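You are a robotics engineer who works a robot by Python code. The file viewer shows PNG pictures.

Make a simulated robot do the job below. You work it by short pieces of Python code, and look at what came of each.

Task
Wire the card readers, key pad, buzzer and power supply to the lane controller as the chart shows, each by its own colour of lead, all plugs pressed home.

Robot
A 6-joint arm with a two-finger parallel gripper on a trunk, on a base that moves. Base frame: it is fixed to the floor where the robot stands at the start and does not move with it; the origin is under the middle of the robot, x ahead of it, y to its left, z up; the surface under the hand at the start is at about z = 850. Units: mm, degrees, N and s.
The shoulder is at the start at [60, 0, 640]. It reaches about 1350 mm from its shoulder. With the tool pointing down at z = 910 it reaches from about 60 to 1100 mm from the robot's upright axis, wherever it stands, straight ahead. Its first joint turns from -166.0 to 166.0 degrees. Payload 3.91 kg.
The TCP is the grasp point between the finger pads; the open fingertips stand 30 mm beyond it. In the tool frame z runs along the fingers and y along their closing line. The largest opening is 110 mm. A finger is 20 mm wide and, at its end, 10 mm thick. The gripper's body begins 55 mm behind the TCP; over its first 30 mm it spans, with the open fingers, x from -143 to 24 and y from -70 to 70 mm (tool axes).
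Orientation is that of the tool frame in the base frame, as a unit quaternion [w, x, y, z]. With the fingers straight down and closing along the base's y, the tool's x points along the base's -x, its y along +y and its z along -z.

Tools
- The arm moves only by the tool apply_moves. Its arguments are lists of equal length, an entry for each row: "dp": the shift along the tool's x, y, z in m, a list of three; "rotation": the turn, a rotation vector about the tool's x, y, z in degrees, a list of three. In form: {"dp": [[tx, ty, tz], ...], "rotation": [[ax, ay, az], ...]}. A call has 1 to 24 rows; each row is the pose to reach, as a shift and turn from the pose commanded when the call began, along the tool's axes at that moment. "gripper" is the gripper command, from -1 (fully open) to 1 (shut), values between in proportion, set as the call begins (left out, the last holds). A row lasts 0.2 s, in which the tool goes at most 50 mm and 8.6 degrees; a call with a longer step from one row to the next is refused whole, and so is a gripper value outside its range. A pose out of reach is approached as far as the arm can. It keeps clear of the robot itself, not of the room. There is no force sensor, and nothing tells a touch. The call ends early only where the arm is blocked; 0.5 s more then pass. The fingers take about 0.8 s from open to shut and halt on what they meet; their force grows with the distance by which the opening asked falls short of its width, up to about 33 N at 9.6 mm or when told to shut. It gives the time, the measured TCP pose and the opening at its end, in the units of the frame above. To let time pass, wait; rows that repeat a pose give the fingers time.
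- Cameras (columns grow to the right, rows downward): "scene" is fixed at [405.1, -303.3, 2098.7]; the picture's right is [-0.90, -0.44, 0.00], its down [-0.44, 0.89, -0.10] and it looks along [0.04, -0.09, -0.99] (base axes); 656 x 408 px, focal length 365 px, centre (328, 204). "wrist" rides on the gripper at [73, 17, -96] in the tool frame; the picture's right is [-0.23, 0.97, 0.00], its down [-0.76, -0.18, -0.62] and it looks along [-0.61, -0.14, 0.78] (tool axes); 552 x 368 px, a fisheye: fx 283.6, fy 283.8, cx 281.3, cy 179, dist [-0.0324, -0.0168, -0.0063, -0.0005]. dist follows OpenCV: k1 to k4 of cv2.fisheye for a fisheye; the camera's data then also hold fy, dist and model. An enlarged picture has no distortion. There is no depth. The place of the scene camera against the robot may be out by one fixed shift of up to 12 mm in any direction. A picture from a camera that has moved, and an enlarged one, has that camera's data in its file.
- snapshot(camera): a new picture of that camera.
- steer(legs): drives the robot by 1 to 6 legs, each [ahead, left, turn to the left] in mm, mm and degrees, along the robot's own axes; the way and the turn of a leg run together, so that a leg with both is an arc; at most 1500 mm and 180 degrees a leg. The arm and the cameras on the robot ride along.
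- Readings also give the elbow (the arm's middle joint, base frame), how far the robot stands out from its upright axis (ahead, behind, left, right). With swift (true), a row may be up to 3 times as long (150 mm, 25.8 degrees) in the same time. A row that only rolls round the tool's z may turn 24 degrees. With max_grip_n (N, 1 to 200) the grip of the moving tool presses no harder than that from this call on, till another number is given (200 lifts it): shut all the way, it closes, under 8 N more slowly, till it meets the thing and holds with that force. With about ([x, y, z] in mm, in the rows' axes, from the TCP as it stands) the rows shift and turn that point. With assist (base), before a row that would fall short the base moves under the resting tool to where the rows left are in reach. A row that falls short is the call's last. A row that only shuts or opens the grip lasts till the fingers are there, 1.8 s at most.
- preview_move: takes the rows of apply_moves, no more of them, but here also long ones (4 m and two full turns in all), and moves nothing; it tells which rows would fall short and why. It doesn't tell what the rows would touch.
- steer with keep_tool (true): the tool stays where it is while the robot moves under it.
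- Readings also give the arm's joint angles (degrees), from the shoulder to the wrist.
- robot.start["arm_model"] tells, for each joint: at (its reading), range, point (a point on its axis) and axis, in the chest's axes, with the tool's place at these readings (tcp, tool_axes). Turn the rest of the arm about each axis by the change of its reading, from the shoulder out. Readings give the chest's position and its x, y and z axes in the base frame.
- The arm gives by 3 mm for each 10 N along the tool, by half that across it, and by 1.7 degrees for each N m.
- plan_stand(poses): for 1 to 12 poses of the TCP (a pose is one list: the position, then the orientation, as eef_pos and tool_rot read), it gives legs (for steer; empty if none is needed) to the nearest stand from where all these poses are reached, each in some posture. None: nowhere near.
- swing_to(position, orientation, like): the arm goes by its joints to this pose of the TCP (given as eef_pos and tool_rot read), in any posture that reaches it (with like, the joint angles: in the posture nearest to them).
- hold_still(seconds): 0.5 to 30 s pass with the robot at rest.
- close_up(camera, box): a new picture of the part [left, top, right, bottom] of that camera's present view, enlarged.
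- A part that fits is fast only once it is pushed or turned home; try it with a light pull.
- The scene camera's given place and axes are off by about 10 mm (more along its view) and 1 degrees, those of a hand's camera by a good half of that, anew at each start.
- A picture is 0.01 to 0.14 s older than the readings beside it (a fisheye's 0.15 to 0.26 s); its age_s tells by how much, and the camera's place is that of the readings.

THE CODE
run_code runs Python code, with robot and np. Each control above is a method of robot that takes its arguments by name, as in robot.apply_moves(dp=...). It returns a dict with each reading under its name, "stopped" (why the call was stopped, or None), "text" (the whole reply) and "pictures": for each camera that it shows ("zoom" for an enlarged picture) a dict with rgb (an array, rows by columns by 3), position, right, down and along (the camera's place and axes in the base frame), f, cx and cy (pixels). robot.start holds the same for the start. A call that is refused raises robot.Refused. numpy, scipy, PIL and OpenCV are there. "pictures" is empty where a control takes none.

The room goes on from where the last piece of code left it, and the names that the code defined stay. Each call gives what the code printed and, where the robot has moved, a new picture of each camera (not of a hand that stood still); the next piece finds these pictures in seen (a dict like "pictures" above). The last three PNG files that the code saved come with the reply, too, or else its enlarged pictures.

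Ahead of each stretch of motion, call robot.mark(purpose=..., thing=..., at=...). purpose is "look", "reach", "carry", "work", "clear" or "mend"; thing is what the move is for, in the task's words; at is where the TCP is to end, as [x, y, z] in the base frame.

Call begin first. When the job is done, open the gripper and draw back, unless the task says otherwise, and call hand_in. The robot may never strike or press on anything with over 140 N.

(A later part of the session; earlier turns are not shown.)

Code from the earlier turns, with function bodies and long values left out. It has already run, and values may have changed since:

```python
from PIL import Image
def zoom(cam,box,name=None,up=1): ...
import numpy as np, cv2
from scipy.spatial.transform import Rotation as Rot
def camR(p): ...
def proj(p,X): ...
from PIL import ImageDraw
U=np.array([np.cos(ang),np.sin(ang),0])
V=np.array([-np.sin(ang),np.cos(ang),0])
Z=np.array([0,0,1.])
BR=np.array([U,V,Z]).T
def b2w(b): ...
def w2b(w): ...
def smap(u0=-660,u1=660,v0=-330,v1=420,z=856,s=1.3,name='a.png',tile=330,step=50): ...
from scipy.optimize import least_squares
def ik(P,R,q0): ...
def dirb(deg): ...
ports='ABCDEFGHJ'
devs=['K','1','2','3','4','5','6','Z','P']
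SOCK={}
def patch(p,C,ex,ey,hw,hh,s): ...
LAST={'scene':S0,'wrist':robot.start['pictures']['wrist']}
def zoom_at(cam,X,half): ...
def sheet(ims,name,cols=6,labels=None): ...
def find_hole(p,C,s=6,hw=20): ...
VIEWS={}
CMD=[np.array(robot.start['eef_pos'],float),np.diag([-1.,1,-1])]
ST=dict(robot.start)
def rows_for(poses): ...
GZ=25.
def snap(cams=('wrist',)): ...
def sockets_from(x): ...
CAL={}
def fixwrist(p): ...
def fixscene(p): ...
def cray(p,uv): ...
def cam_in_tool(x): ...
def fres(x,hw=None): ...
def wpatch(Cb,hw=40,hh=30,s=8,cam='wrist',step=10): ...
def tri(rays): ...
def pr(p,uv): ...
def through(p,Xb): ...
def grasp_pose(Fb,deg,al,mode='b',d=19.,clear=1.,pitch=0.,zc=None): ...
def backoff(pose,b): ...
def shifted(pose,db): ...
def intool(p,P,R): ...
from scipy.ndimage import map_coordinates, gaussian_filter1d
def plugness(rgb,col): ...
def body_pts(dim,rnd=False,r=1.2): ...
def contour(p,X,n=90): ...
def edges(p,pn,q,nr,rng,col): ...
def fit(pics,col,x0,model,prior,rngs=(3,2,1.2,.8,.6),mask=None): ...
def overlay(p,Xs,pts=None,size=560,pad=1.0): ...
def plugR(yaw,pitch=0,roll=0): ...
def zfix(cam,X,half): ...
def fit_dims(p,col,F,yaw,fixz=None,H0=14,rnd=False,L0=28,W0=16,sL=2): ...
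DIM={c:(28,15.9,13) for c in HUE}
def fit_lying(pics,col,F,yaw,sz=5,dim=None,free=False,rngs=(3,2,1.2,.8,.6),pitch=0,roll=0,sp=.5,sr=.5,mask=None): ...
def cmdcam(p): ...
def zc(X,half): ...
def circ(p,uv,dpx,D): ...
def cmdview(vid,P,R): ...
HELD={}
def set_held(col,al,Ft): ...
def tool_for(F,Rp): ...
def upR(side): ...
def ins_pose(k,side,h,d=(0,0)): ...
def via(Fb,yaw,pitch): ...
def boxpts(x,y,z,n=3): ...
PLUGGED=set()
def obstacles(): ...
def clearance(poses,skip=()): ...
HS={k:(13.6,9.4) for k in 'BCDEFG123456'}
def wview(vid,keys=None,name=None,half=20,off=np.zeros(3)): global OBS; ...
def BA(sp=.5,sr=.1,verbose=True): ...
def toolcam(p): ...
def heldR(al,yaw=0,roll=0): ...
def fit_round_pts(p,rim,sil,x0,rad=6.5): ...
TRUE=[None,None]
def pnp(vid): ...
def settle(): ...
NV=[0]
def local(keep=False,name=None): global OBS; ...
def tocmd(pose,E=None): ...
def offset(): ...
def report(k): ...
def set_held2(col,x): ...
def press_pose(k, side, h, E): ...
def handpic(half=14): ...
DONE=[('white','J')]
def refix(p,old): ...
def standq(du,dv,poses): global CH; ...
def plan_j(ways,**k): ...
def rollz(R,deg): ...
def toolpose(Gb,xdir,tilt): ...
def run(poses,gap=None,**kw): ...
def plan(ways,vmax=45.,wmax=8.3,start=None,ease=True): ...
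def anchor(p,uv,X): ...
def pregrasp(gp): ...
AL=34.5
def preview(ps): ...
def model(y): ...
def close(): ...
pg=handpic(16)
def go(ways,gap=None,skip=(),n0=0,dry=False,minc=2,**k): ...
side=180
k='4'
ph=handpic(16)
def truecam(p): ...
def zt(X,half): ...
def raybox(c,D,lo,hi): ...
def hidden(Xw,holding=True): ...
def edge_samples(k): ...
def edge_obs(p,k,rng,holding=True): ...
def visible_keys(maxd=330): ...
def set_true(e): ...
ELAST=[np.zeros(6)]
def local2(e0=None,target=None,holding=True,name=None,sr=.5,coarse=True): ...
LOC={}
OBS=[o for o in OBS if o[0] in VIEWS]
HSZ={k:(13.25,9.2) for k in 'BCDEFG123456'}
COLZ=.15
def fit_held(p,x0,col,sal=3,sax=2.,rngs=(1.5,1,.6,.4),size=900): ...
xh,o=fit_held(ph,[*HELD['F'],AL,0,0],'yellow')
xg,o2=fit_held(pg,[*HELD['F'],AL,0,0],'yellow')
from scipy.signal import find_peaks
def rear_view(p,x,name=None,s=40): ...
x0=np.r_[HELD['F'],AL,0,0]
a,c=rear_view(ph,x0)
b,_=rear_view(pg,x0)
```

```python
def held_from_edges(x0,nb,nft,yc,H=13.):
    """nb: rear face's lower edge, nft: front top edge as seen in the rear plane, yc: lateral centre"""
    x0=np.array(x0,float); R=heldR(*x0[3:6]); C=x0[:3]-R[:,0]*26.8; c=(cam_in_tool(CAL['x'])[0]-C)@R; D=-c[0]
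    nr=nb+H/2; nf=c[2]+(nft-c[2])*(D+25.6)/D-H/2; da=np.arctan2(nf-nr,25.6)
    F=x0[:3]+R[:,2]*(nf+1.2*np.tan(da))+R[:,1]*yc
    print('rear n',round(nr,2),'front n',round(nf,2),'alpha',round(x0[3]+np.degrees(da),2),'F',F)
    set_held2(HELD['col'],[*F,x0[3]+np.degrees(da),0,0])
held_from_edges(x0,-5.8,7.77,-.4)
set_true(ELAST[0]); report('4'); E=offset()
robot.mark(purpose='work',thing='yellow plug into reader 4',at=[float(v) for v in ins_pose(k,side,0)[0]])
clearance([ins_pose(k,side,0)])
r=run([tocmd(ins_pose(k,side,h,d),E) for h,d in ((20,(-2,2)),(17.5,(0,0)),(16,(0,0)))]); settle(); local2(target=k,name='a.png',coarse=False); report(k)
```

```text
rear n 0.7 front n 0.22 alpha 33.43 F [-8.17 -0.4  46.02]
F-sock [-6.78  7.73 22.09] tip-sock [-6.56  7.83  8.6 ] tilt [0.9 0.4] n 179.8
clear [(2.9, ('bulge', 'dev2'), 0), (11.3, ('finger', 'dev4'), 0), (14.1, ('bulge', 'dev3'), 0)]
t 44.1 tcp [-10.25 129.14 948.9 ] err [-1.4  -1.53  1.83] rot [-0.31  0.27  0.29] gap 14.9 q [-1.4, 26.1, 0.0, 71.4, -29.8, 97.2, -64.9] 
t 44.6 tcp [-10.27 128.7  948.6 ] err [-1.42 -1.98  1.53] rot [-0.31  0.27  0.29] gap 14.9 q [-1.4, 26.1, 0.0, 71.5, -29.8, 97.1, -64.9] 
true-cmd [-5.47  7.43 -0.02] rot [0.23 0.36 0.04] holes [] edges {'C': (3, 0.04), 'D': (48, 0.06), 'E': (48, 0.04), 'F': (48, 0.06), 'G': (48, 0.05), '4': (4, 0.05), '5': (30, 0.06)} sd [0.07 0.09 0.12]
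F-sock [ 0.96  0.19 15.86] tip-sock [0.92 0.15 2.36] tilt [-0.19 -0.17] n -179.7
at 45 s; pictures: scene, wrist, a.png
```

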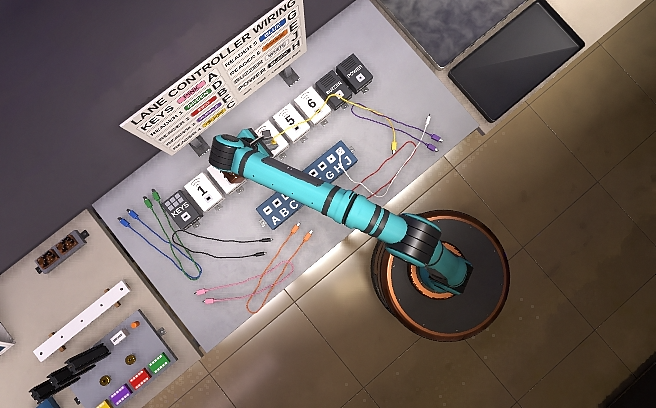

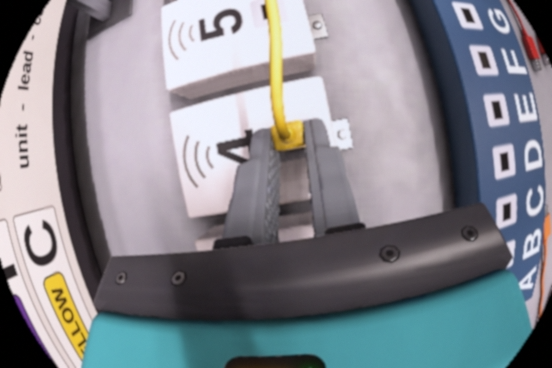

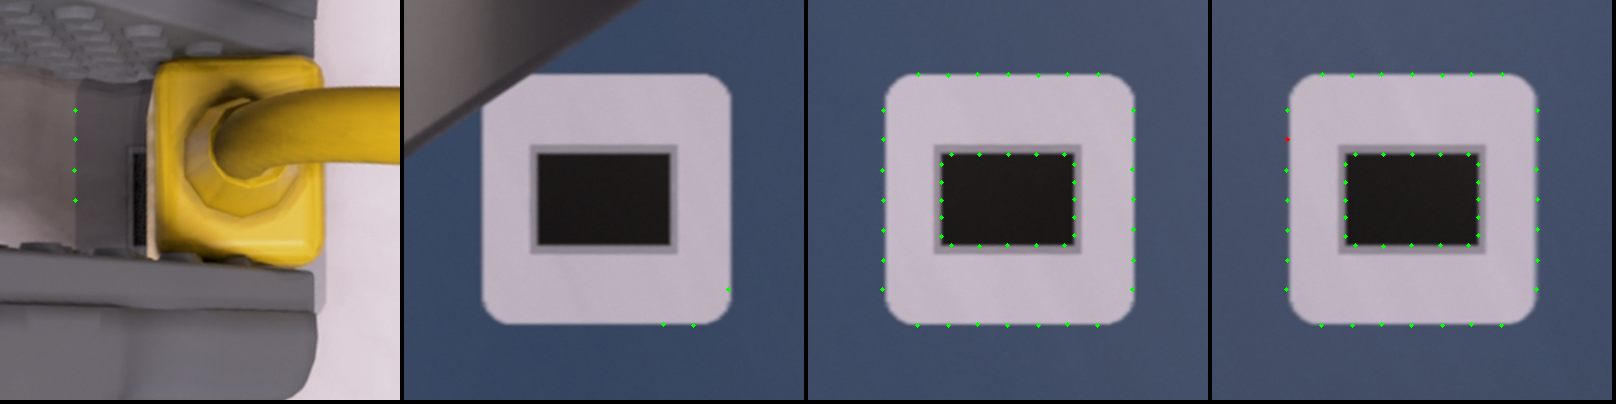

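```python
E=offset()
r=run([tocmd(ins_pose(k,side,h),E) for h in (15.3,14,12,9)]); settle(); local2(target=k,coarse=False); report(k)
ph2=handpic(16); rear_view(ph2,x0,'a.png');
```

```text
t 45.8 tcp [-10.79 130.11 944.3 ] err [-0.83 -0.33  4.15] rot [0.08 0.08 0.12] gap 14.9 q [-1.6, 26.1, 0.0, 72.1, -30.2, 96.6, -64.0] 
t 46.3 tcp [-10.79 130.11 944.2 ] err [-0.83 -0.33  4.05] rot [0.08 0.08 0.12] gap 14.9 q [-1.6, 26.1, 0.0, 72.1, -30.2, 96.7, -64.0] 
true-cmd [-5.5   7.4   1.72] rot [ 0.6   0.12 -0.01] holes [] edges {'C': (7, 0.02), 'D': (48, 0.06), 'E': (48, 0.06), 'F': (48, 0.05), 'G': (48, 0.05), '4': (3, 0.08), '5': (30, 0.09)} sd [0.06 0.11 0.12]
F-sock [ 0.07  0.1  10.76] tip-sock [ 0.12  0.19 -2.74] tilt [0.23 0.37] n 179.9
n edges at y -5.5 -3 [(np.float64(8.36), 2.8), (np.float64(7.66), 19.1), (np.float64(7.24), 8.6), (np.float64(6.76), 3.9), (np.float64(6.21), 1.6)]
n edges at y 3 5.5 [(np.float64(8.76), 3.4), (np.float64(8.54), 3.8), (np.float64(8.11), 4.8), (np.float64(7.81), 25.8), (np.float64(7.21), 12.7), (np.float64(6.39), 3.5), (np.float64(5.81), 2.2), (np.float64(5.56), 2.3), (np.float64(5.41), 2.4), (np.float64(-5.79), 10.5), (np.float64(-7.06), 6.9)]
y edges at n -5 -3 [(np.float64(-8.84), 2.5), (np.float64(-8.56), 2.0), (np.float64(-8.31), 8.8), (np.float64(-8.09), 6.3), (np.float64(-6.71), 1.4), (np.float64(6.96), 2.9), (np.float64(7.11), 2.6), (np.float64(7.81), 9.5), (np.float64(8.11), 15.3), (np.float64(8.36), 3.4), (np.float64(8.71), 1.3), (np.float64(10.56), 1.3)]
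y edges at n 2 5 [(np.float64(-10.21), 2.0), (np.float64(-9.69), 1.3), (np.float64(-9.31), 3.1), (np.float64(-8.59), 4.5), (np.float64(-8.24), 6.8), (np.float64(-7.84), 6.6), (np.float64(-7.56), 2.0), (np.float64(-7.29), 2.8), (np.float64(-6.94), 1.9), (np.float64(6.64), 2.2), (np.float64(6.79), 1.1), (np.float64(7.06), 3.4), (np.float64(7.34), 5.5), (np.float64(7.69), 5.3), (np.float64(10.31), 1.1), (np.float64(10.94), 3.3)]
cam in plug frame [-139.2    12.53   13.46]
at 46 s; pictures: scene, wrist, a.png
```

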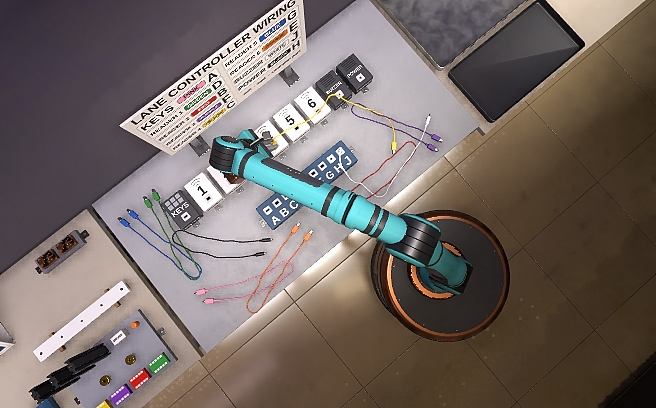

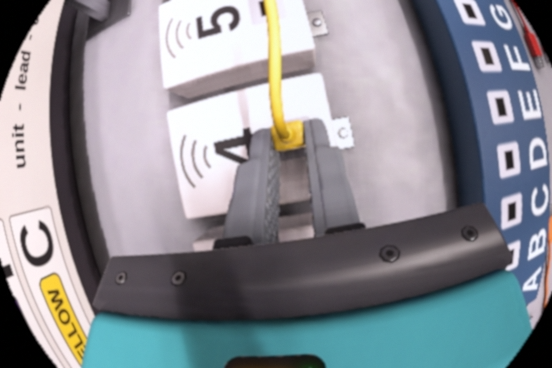

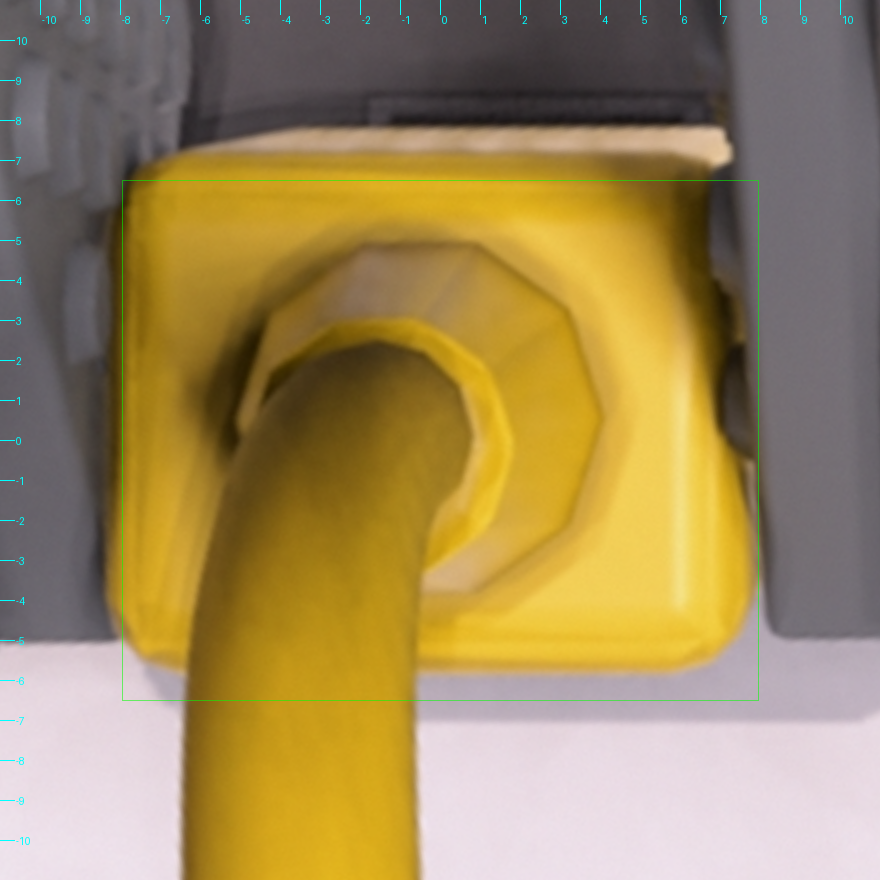

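```python
def rear_view(p,x,name=None,s=40,verbose=True):
    p=toolcam(p); R=heldR(*x[3:6]); C=np.array(x[:3])-R[:,0]*26.8
    im=patch(p,C,R[:,1],R[:,2],11,11,s); f=im.astype(np.float32); n=im.shape[0]
    def peaks(prof,sign,lo):
        g=np.linalg.norm(gaussian_filter1d(prof,2,axis=0,order=1),axis=1); i,_=find_peaks(g,height=max(2.5,.15*g.max()))
        return ' '.join('%.2f(%d)'%(sign*((j+.5)/s-11),g[j]) for j in i if abs((j+.5)/s-11)>lo)
    if verbose:
        for y0,y1 in ((-5.5,-3),(3,5.5)): print('n edges at y',y0,y1,':',peaks(np.median(f[:,int((11+y0)*s):int((11+y1)*s)],1),-1,4.5))
        for n0,n1 in ((-5,-3),(2,5)): print('y edges at n',n0,n1,':',peaks(np.median(f[int((11-n1)*s):int((11-n0)*s)],0),1,6.5))
    im=Image.fromarray(im); d=ImageDraw.Draw(im,'RGBA')
    for a in range(-10,11):
        d.line([((11+a)*s,0),((11+a)*s,14)],fill=(0,255,255,255)); d.text(((11+a)*s+2,14),str(a),fill=(0,255,255,255))
        d.line([(0,(11-a)*s),(14,(11-a)*s)],fill=(0,255,255,255)); d.text((16,(11-a)*s-5),str(a),fill=(0,255,255,255))
    W,H=DIM[HELD['col']][1:]
    if HELD['col'] in('white','black'): d.ellipse([(11-W/2)*s,(11-W/2)*s,(11+W/2)*s,(11+W/2)*s],outline=(0,255,0,140))
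    else: d.rectangle([(11-W/2)*s,(11-H/2)*s,(11+W/2)*s,(11+H/2)*s],outline=(0,255,0,140))
    if name: im.save(name)
    return np.array(im)
def expect(k,side,h):
    """start value for local2 when the plug stands at height h in the socket"""
    P,R=ins_pose(k,side,h); G=CMD[0]+CMD[1]@np.array([0,0,25.])
    return np.r_[P+R@np.array([0,0,25.])-G,np.degrees(Rot.from_matrix(R@CMD[1].T).as_rotvec())]
r=run([press_pose(k,side,h,E) for h in (6,3,0,-2.5,-5)]); settle(); local2(expect(k,side,2),target=k); report(k)
rear_view(handpic(16),x0,'a.png',30);
```

```text
t 47.6 tcp [-11.07 128.78 935.9 ] err [-2.48 -1.65  9.75] rot [ 0.26 -0.17 -0.03] gap 14.9 q [-1.6, 26.2, 0.0, 73.0, -30.4, 95.7, -63.4] 
t 48.1 tcp [-11.2  128.83 935.8 ] err [-2.61 -1.6   9.65] rot [ 0.34 -0.12  0.26] gap 14.9 q [-1.7, 26.3, 0.0, 72.9, -30.5, 95.8, -63.4] 
true-cmd [-6.99  7.32  6.4 ] rot [ 0.79 -0.13  0.06] holes ['D', 'E', 'F', 'G'] edges {'C': (15, 0.08), 'D': (48, 0.05), 'E': (48, 0.06), 'F': (48, 0.04), 'G': (48, 0.04), '4': (5, 0.06), '5': (29, 0.09)} sd [0.06 0.07 0.11]
F-sock [0.04 0.09 1.46] tip-sock [  0.15   0.23 -12.04] tilt [0.49 0.57] n -180.0
n edges at y -5.5 -3 : 8.35(5) 7.65(19) 7.18(8) 6.75(4)
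n edges at y 3 5.5 : 8.68(4) 8.38(5) 8.05(7) 7.82(26) 7.18(10) -5.78(11) -8.05(7)
y edges at n -5 -3 : -8.85(2) -8.28(10) 7.02(3) 7.75(10) 8.12(13) 8.35(3)
y edges at n 2 5 : -9.32(2) -8.55(4) -8.25(6) -7.78(5) -7.32(3) 6.78(4) 7.68(6) 10.92(2)
at 48 s; pictures: scene, wrist, a.png
```

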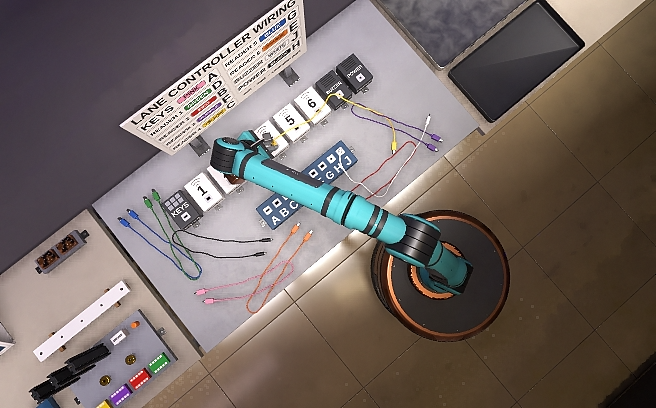

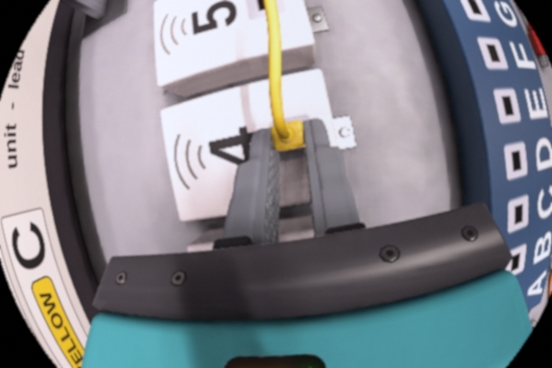

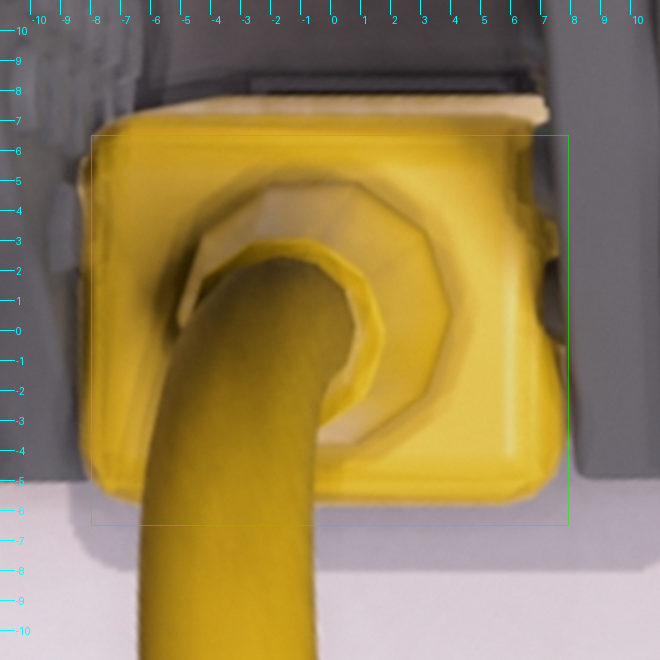

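```python
r=run([press_pose(k,side,h,E) for h in (-1,2,4)]); settle(); local2(expect(k,side,1.5),target=k); report(k)
rear_view(handpic(16),x0,'a.png',30);
```

```text
t 49.0 tcp [-10.74 129.03 936.  ] err [-0.79 -1.41  0.85] rot [-0.05  0.29  0.08] gap 14.9 q [-1.5, 26.1, 0.0, 72.9, -29.9, 95.8, -63.6] 
t 49.5 tcp [-10.65 129.07 936.1 ] err [-0.7  -1.36  0.95] rot [0.01 0.39 0.09] gap 14.9 q [-1.5, 26.1, 0.0, 72.9, -29.8, 95.8, -63.6] 
true-cmd [-5.29  7.51 -2.49] rot [ 0.47  0.47 -0.01] holes ['D', 'E', 'F', 'G'] edges {'C': (15, 0.08), 'D': (48, 0.04), 'E': (48, 0.05), 'F': (48, 0.05), 'G': (48, 0.04), '4': (5, 0.04), '5': (28, 0.08)} sd [0.06 0.07 0.11]
F-sock [0.14 0.16 1.52] tip-sock [  0.11   0.22 -11.98] tilt [-0.11  0.24] n 179.9
n edges at y -5.5 -3 : 8.35(6) 7.65(20) 7.18(9) 6.75(4)
n edges at y 3 5.5 : 8.72(5) 8.48(6) 8.05(11) 7.82(31) 7.18(11) -5.78(13) -8.02(8)
y edges at n -5 -3 : -8.85(3) -8.28(11) 6.98(3) 7.75(11) 8.12(14) 8.38(4)
y edges at n 2 5 : -9.28(2) -8.58(4) -8.22(7) -7.78(5) -7.58(3) -7.28(3) 6.78(5) 7.28(2) 7.72(6) 10.92(3)
at 50 s; pictures: scene, wrist, a.png
```

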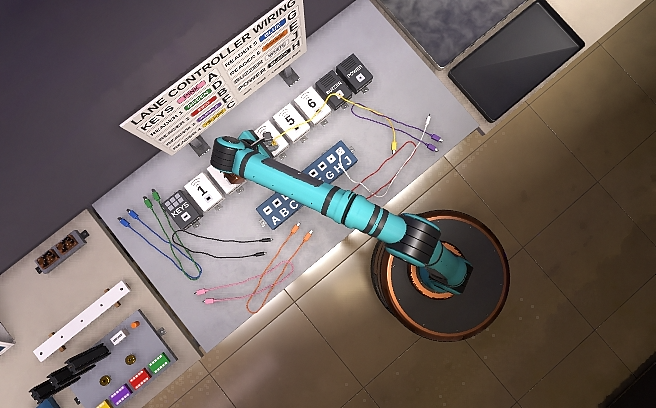

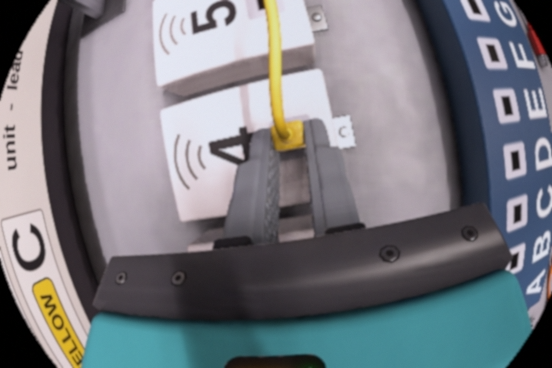

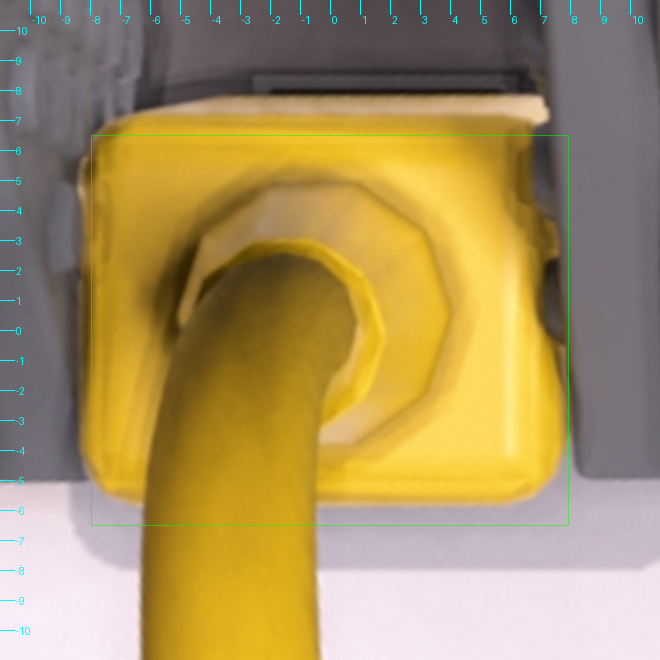

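```python
PLUGGED.add('4'); DONE.append(('yellow','4'))
smap(-60,620,-290,250,853,2.4,'a.png',tile=230);
```

```text
at 50 s; pictures: a.png
```

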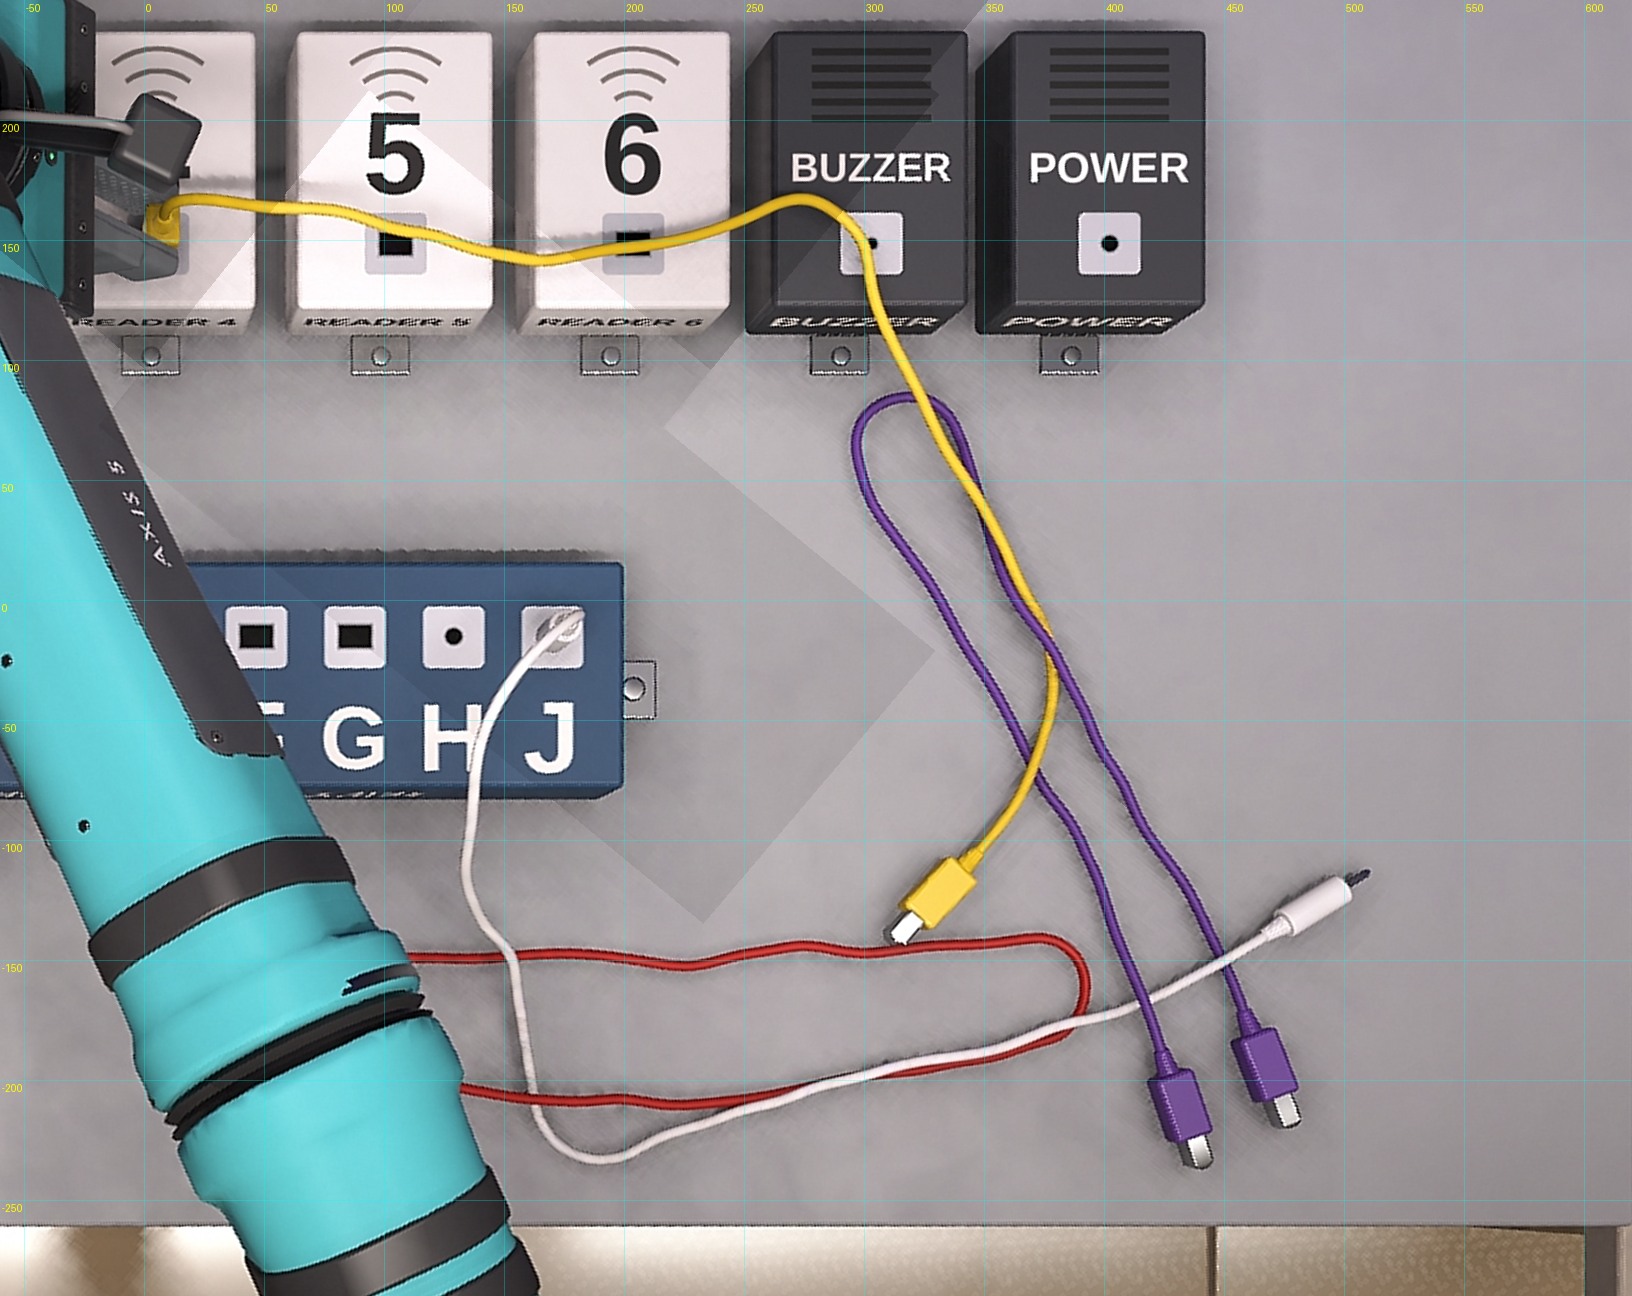

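```python
def coarse(p,col,F,yaw,span=14,yspan=(0,)):
    pn=plugness(p['rgb'],col); rnd=col in('white','black'); B=body_pts(DIM[col],rnd)[::3]; best=(-9,)
    sm=cv2.resize(pn,None,fx=.5,fy=.5,interpolation=cv2.INTER_AREA); ker=np.ones((9,9),np.uint8)
    for dy in yspan:
        Rr=plugR(yaw+dy)
        for a in np.arange(-span,span+.1,2):
            for b in np.arange(-span,span+.1,2):
                f=np.array(F,float)+[a,b,0]; q=proj(p,b2w(f)+B@Rr.T)/2
                m=np.zeros(sm.shape,np.uint8); cv2.fillConvexPoly(m,cv2.convexHull(q.astype(np.float32)).round().astype(np.int32),1)
                if m.sum()<30: continue
                ring=cv2.dilate(m,ker)-m; sc=sm[m>0].mean()-sm[ring>0].mean()
                if sc>best[0]: best=(sc,f,yaw+dy)
    print('coarse',round(float(best[0]),2),best[1],best[2]); return best[1],best[2]
def scene_plug(col,F,yaw,span=6,**k):
    p=zfix('scene',b2w([F[0],F[1],852.5])-14*dirb(yaw),62); f,y=coarse(p,col,[F[0],F[1],852.5],yaw,span,(-10,-5,0,5,10))
    return fit_lying([p],col,f,y,sz=.05,**k)
def wrist_plug(col,F,yaw,span=12,sz=2,**k):
    F=np.array([F[0],F[1],F[2] if len(F)>2 else 853.]); p=zc(b2w(F)-14*dirb(yaw),34); f,y=coarse(p,col,F,yaw,span)
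    p=zc(b2w(f)-14*dirb(yaw),24)
    return fit_lying([p],col,f,y,sz=sz,**k)
def release(k,side,h=1.5,gap=28):
    robot.mark(purpose='clear',thing='%s plug in socket %s'%(HELD['col'],k),at=[float(v) for v in backoff(tuple(CMD),45)[0]])
    run([press_pose(k,side,h,E)],gap=gap)
xs,o=scene_plug('yellow',[322,-131],228); sheet(o,'a.png')
AL=43
gp=grasp_pose(xs[:2]-[3,0],xs[3],AL,d=23,clear=.8,zc=847)
cur=tuple(CMD)
ways=[backoff(cur,45),toolpose([40,90,995],8,-18),toolpose([250,-30,985],33,20),pregrasp(gp)]
ps=go(ways,dry=True,n0=1); print(preview(ps+[gp]))
```

```text
coarse 0.8 [ 320.  -131.   852.5] 223
yellow [ 320.35 -132.01  852.5   225.36    0.06   -0.35   28.     15.9    13.  ] [73] 60 0.06 sd [0.1  0.08 0.05 0.32 0.49 0.4 ]
qmin [  -2.    6.    0.   67.  -30.   86. -154.    0.] qmax [ 42.  28.   0.  99.  21. 111. -64.   0.] maxstep [ 5.  5.  0.  5.  6.  5. 10.  0.]
clear []
would fall short: row 13, 14 (row 13: the arm would meet the robot's body; short by 12.0 mm and 2.0 degrees; no clear posture reaches the last pose from here; it does with the base -71.0 mm ahead and -71.0 to the left; it does with the tool turned by [4.0, -9.0, -11.0] degrees about the base axes; with assist the robot looks for a place from which the rows are in reach)
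rows 14
would fall short: row 13, 14, 15 (row 13: the arm would meet the robot's body; short by 12.0 mm and 2.0 degrees; no clear posture reaches the last pose from here; it does with the base -100.0 mm ahead and 0.0 to the left; it does with the tool turned by [4.0, -9.0, -11.0] degrees about the base axes; with assist the robot looks for a place from which the rows are in reach)
False
at 50 s; pictures: scene, wrist, a.png
```

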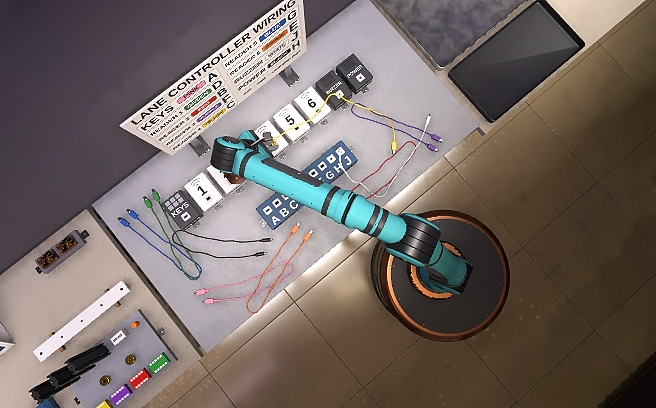

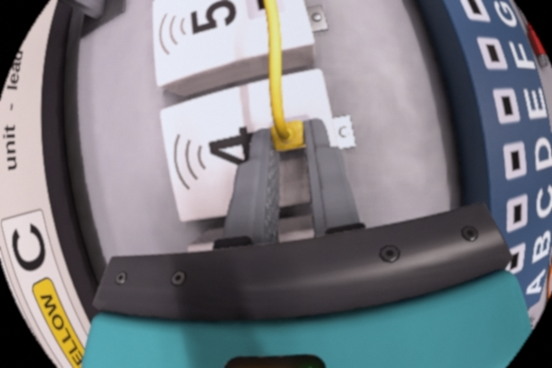

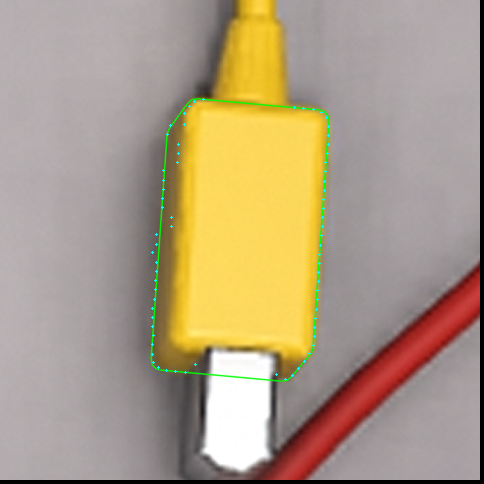

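```python
def reach_ok(ways):
    ps=plan(ways)
    if len(ps)>24: ps=[ps[i] for i in np.linspace(0,len(ps)-1,24).round().astype(int)]
    dp,ro=rows_for(ps); return robot.preview_move(dp=dp,rotation=ro)['text']=='every row is in reach'
for al in (43,45):
    for yaw in (225,220,216,212):
        g_=grasp_pose(xs[:2]-[3,0],yaw,al,d=23,clear=.8,zc=847)
        pg_=toolpose(w2b(g_[0]+g_[1][:,2]*GZ)+np.r_[-22*np.cos(np.radians(yaw)),-22*np.sin(np.radians(yaw)),28],yaw-180,90-al-5)
        print(al,yaw,reach_ok(ways[:3]+[pg_]),reach_ok(ways[:3]+[pg_,g_]),ik(*g_,[42,15,0,100,20,105,-150])[0].round(0))
```

```text
43 225 False False [  42.   11.    0.  104.   21.  107. -154.]
43 220 True True [  43.   11.    0.  105.   23.  105. -151.]
43 216 True True [  44.   10.    0.  106.   25.  104. -149.]
43 212 True True [  45.    9.    0.  107.   27.  103. -146.]
45 225 True True [  41.   11.    0.  105.   20.  105. -154.]
45 220 True True [  43.   10.    0.  106.   22.  104. -151.]
45 216 True True [  44.    9.    0.  106.   24.  103. -148.]
45 212 True True [  44.    9.    0.  107.   26.  101. -146.]
at 50 s; pictures: scene, wrist
```

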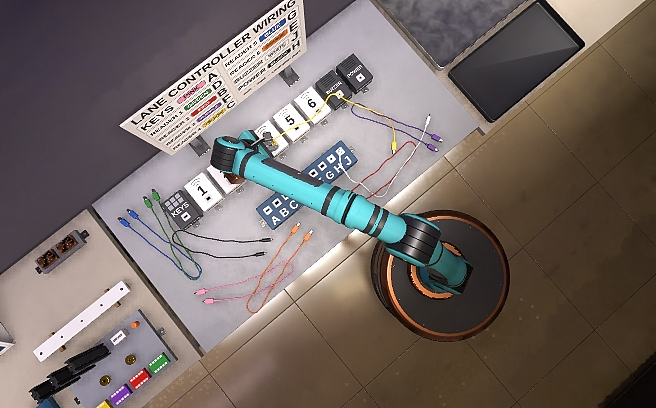

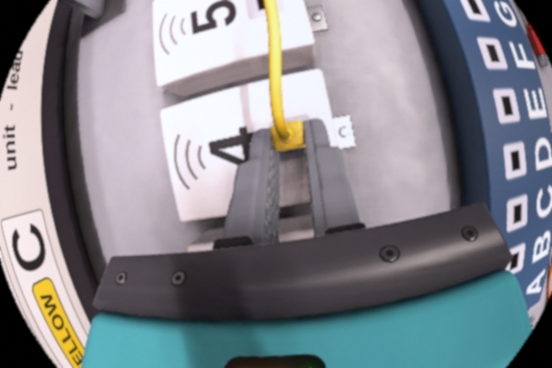

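```python
def skew_grasp(x,yaw,al,d=23.,clear=.8,zc=None):
    F=np.array(x[:2])-20*np.array([np.cos(np.radians(x[3])),np.sin(np.radians(x[3]))])+20*np.array([np.cos(np.radians(yaw)),np.sin(np.radians(yaw))])
    return grasp_pose(F,yaw,al,d=d,clear=clear,zc=zc)
def pregrasp(gp,less=0,back=24,up=28):
    G=w2b(gp[0]+gp[1][:,2]*GZ); z=gp[1][:,2]@BR; yaw=np.degrees(np.arctan2(z[1],z[0])); tilt=np.degrees(np.arccos(-z[2]))
    return toolpose(G+np.r_[-back*np.cos(np.radians(yaw)),-back*np.sin(np.radians(yaw)),up],yaw-180,tilt-less)
xs[0]-=3
gp=skew_grasp(xs,219,AL,zc=847)
release(k,side)
ways=[backoff(tuple(CMD),45)]+ways[1:3]+[pregrasp(gp,5)]
robot.mark(purpose='reach',thing='yellow lead, second plug',at=[float(v) for v in gp[0]])
go(ways,n0=1); settle()
x,o=wrist_plug('yellow',xs[:2],xs[3]); sheet(o,'a.png')
```

```text
t 50.5 tcp [-11.12 128.65 935.7 ] err [-1.16 -1.79  3.05] rot [-0.33  0.05  0.05] gap 27.9 q [-1.6, 26.3, 0.0, 72.8, -30.0, 96.2, -63.8] 
qmin [  -2.    6.    0.   67.  -30.   86. -150.    0.] qmax [ 43.  28.   0. 102.  21. 105. -64.   0.] maxstep [ 5.  5.  0.  5.  7.  5. 10.  0.]
clear []
rows 14
t 54.5 tcp [362.06 -93.94 905.7 ] err [-0.86 -1.69  0.6 ] rot [-0.08  0.08 -0.05] gap 27.9 q [43.4, 9.5, 0.0, 102.0, 21.5, 105.0, -149.7] 
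t 55.0 tcp [359.92 -93.8  905.8 ] err [-3.   -1.56  0.7 ] rot [-0.08  0.08 -0.05] gap 27.9 q [43.3, 9.4, 0.0, 102.1, 21.5, 104.9, -149.6] 
coarse 0.76 [ 317.35 -134.01  853.  ] 225.36450654319174
yellow [ 318.76 -133.38  853.51  226.85    0.6     0.41   28.     15.9    13.  ] [80] 79 0.05 sd [0.65 0.54 0.33 0.36 0.36 0.41]
at 55 s; pictures: scene, wrist, a.png
```

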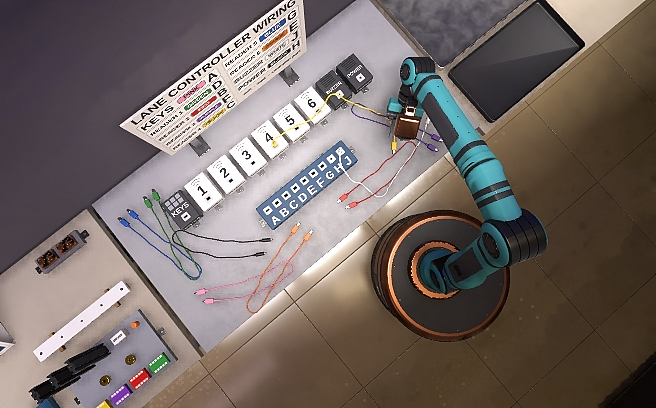

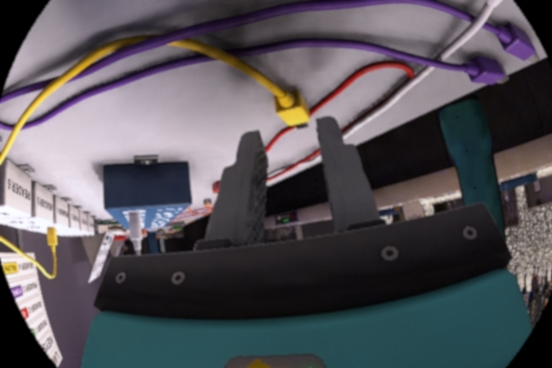

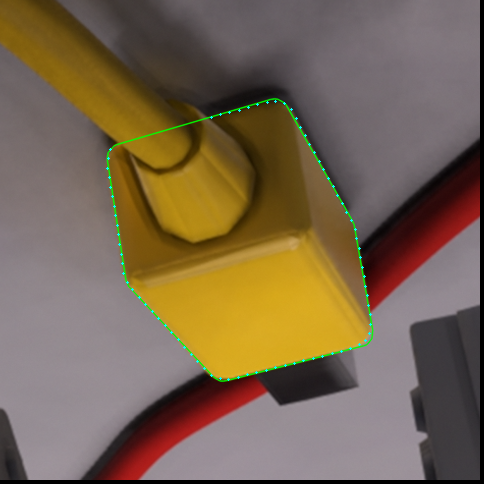

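```python
p=zoom('wrist',[38,220,68,255],'b.png',1.5)
def do_grasp(col,x,al,yaw=None,d=23.,clear=.8,half=6.5):
    yaw=x[3] if yaw is None else yaw
    gp=skew_grasp(x,yaw,al,d,clear,x[2]-half)
    ps=plan([shifted(backoff(gp,6),[0,0,6]),gp],vmax=17,wmax=3); assert preview(ps); clearance(ps)
    run(ps); r=close(); snap()
    a=np.radians(al); p=np.array([-np.sin(a),0,np.cos(a)]); n=np.array([-np.cos(a),0,-np.sin(a)])
    F=np.array([10,0,30])+d*p+(half-clear+.6)*n+[0,-.4,0]
    set_held2(col,[*F,al,0,0]); print('F',F); return r
do_grasp('yellow',x,AL,220)
x0=HELD['x'].copy(); rear_view(handpic(16),x0,'a.png',30);
```

```text
clear [(2.2, ('finger', 'table'), 3)]
t 56.2 tcp [ 344.78 -109.43  878.3 ] err [-1.54 -2.3   2.72] rot [-0.08  0.19 -0.18] gap 27.9 q [42.9, 10.0, 0.0, 105.7, 23.4, 105.5, -151.0] 
t 56.8 tcp [ 345.19 -109.36  878.4 ] err [-1.14 -2.22  2.82] rot [-0.17  0.25 -0.07] gap 14.9 q [42.9, 10.1, 0.0, 105.6, 23.4, 105.6, -151.0] 
F [-10.29  -0.4   42.52]
n edges at y -5.5 -3 : 9.52(13) 4.98(4)
n edges at y 3 5.5 : 9.95(28)
y edges at n -5 -3 : -8.32(10) -8.02(3) 8.12(2) 8.35(3)
y edges at n 2 5 : -9.08(4) -8.42(3) -7.95(4) -7.78(4) 7.95(11) 8.22(16)
at 57 s; pictures: scene, wrist, b.png, a.png
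```

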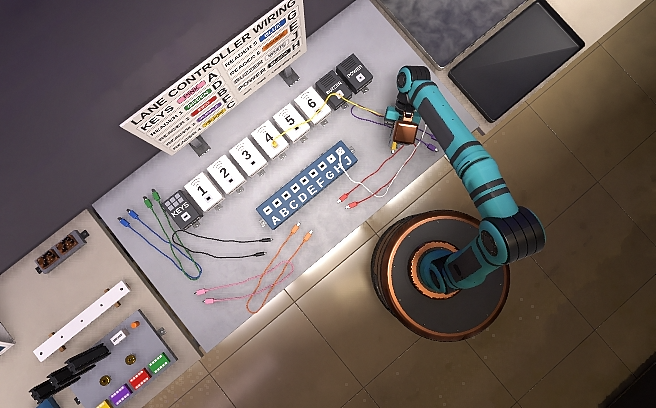

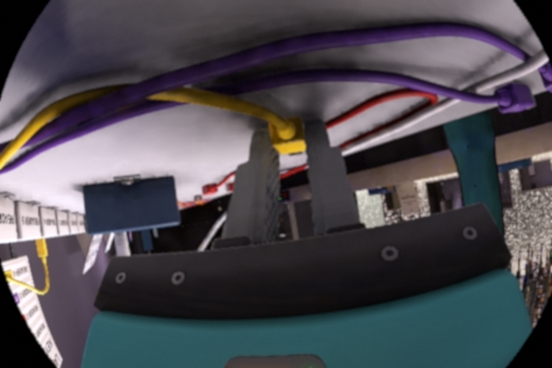

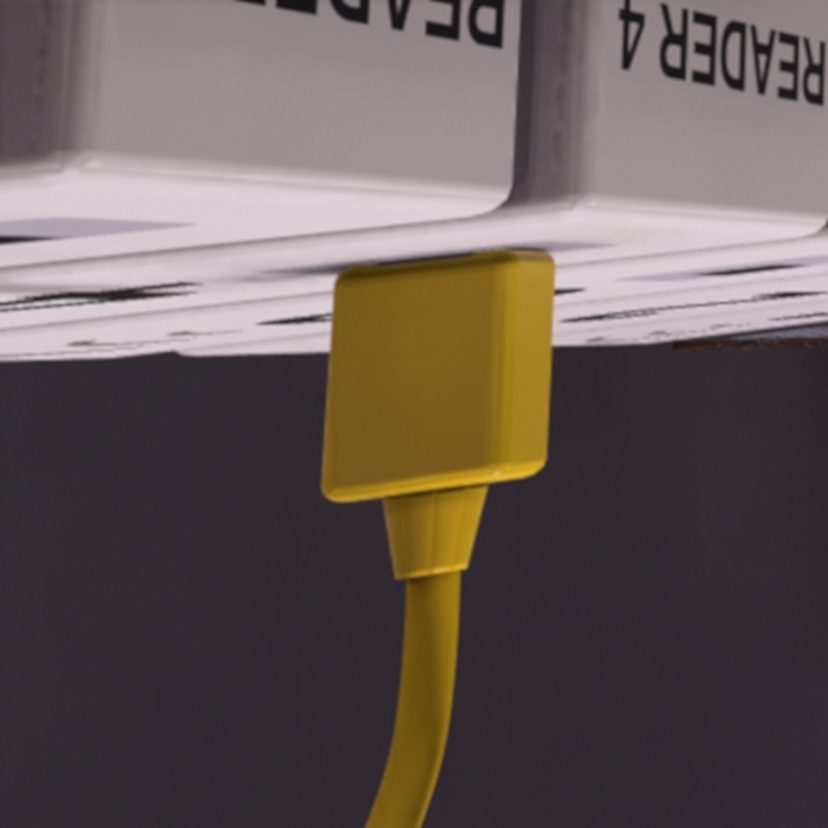

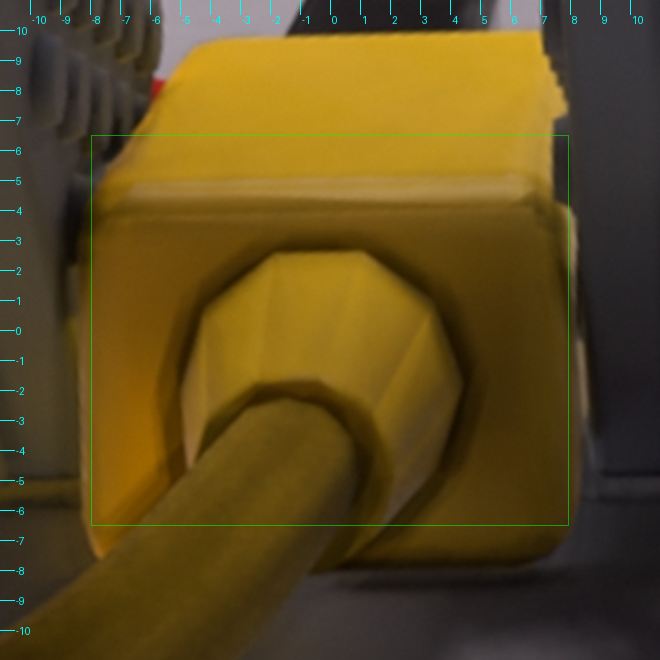

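```python
k='C'; side=180
Eg=(BR@np.array([-5,5.5,0]),np.eye(3))
ways=[via([324,-124,888],219,16),via([285,0,955],208,42),via([110,60,968],188,76),tocmd(ins_pose(k,side,50,(18,22)),Eg),tocmd(ins_pose(k,side,21),Eg)]
robot.mark(purpose='carry',thing='yellow lead to port C',at=[float(v) for v in ins_pose(k,side,0)[0]])
clearance([ins_pose(k,side,0)])
go(ways,n0=2); settle(); local2(np.r_[Eg[0],0,0,0],k,name='b.png'); report(k)
rear_view(handpic(18),x0,'a.png',30);
```

```text
clear [(7.8, ('finger', 'ctrl'), 0), (15.4, ('bulge', 'table'), 0), (24.2, ('bulge', 'ctrl'), 0)]
qmin [ -14.    4.    0.   81.  -35.   82. -151.    0.] qmax [ 43.  19.   0. 105.  21. 104. -52.   0.] maxstep [ 5.  3.  0.  4.  7.  4. 11.  0.]
clear [(21.9, ('bulge', 'ctrl'), 14)]
rows 17
t 61.2 tcp [-95.06 -29.19 949.2 ] err [-1.85 -2.47  2.42] rot [-0.15  0.23 -0.19] gap 14.8 q [-14.0, 18.6, 0.0, 85.0, -33.3, 103.5, -51.8] 
t 61.7 tcp [-92.93 -28.57 950.  ] err [ 0.28 -1.85  3.22] rot [-0.15  0.23 -0.19] gap 14.8 q [-13.9, 18.5, 0.0, 85.1, -33.3, 103.5, -51.9] 
true-cmd [-9.68  3.78 -0.78] rot [ 0.27  0.12 -0.26] holes ['D', 'E', 'F', '3', '5'] edges {'B': (18, 0.07), 'C': (4, 0.14), 'D': (38, 0.13), 'E': (43, 0.12), 'F': (45, 0.09), '3': (48, 0.01), '4': (19, 0.08), '5': (48, 0.04)} sd [0.07 0.04 0.07]
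F-sock [-4.72 -1.65 20.21] tip-sock [-4.75 -1.58  6.71] tilt [-0.11  0.27] n 179.7
n edges at y -5.5 -3 : 5.02(13)
n edges at y 3 5.5 : 9.98(7) 5.05(12) -8.08(25)
y edges at n -5 -3 : -8.98(4) -8.35(15) -8.02(8) -7.58(2) -7.32(2) 7.32(4) 8.05(7) 8.38(17) 8.72(8)
y edges at n 2 5 : -9.32(6) -8.95(4) -8.68(3) -8.15(9) -7.92(15) 6.72(2) 7.38(16) 7.78(12) 8.08(17)
at 62 s; pictures: scene, wrist, b.png, a.png
```

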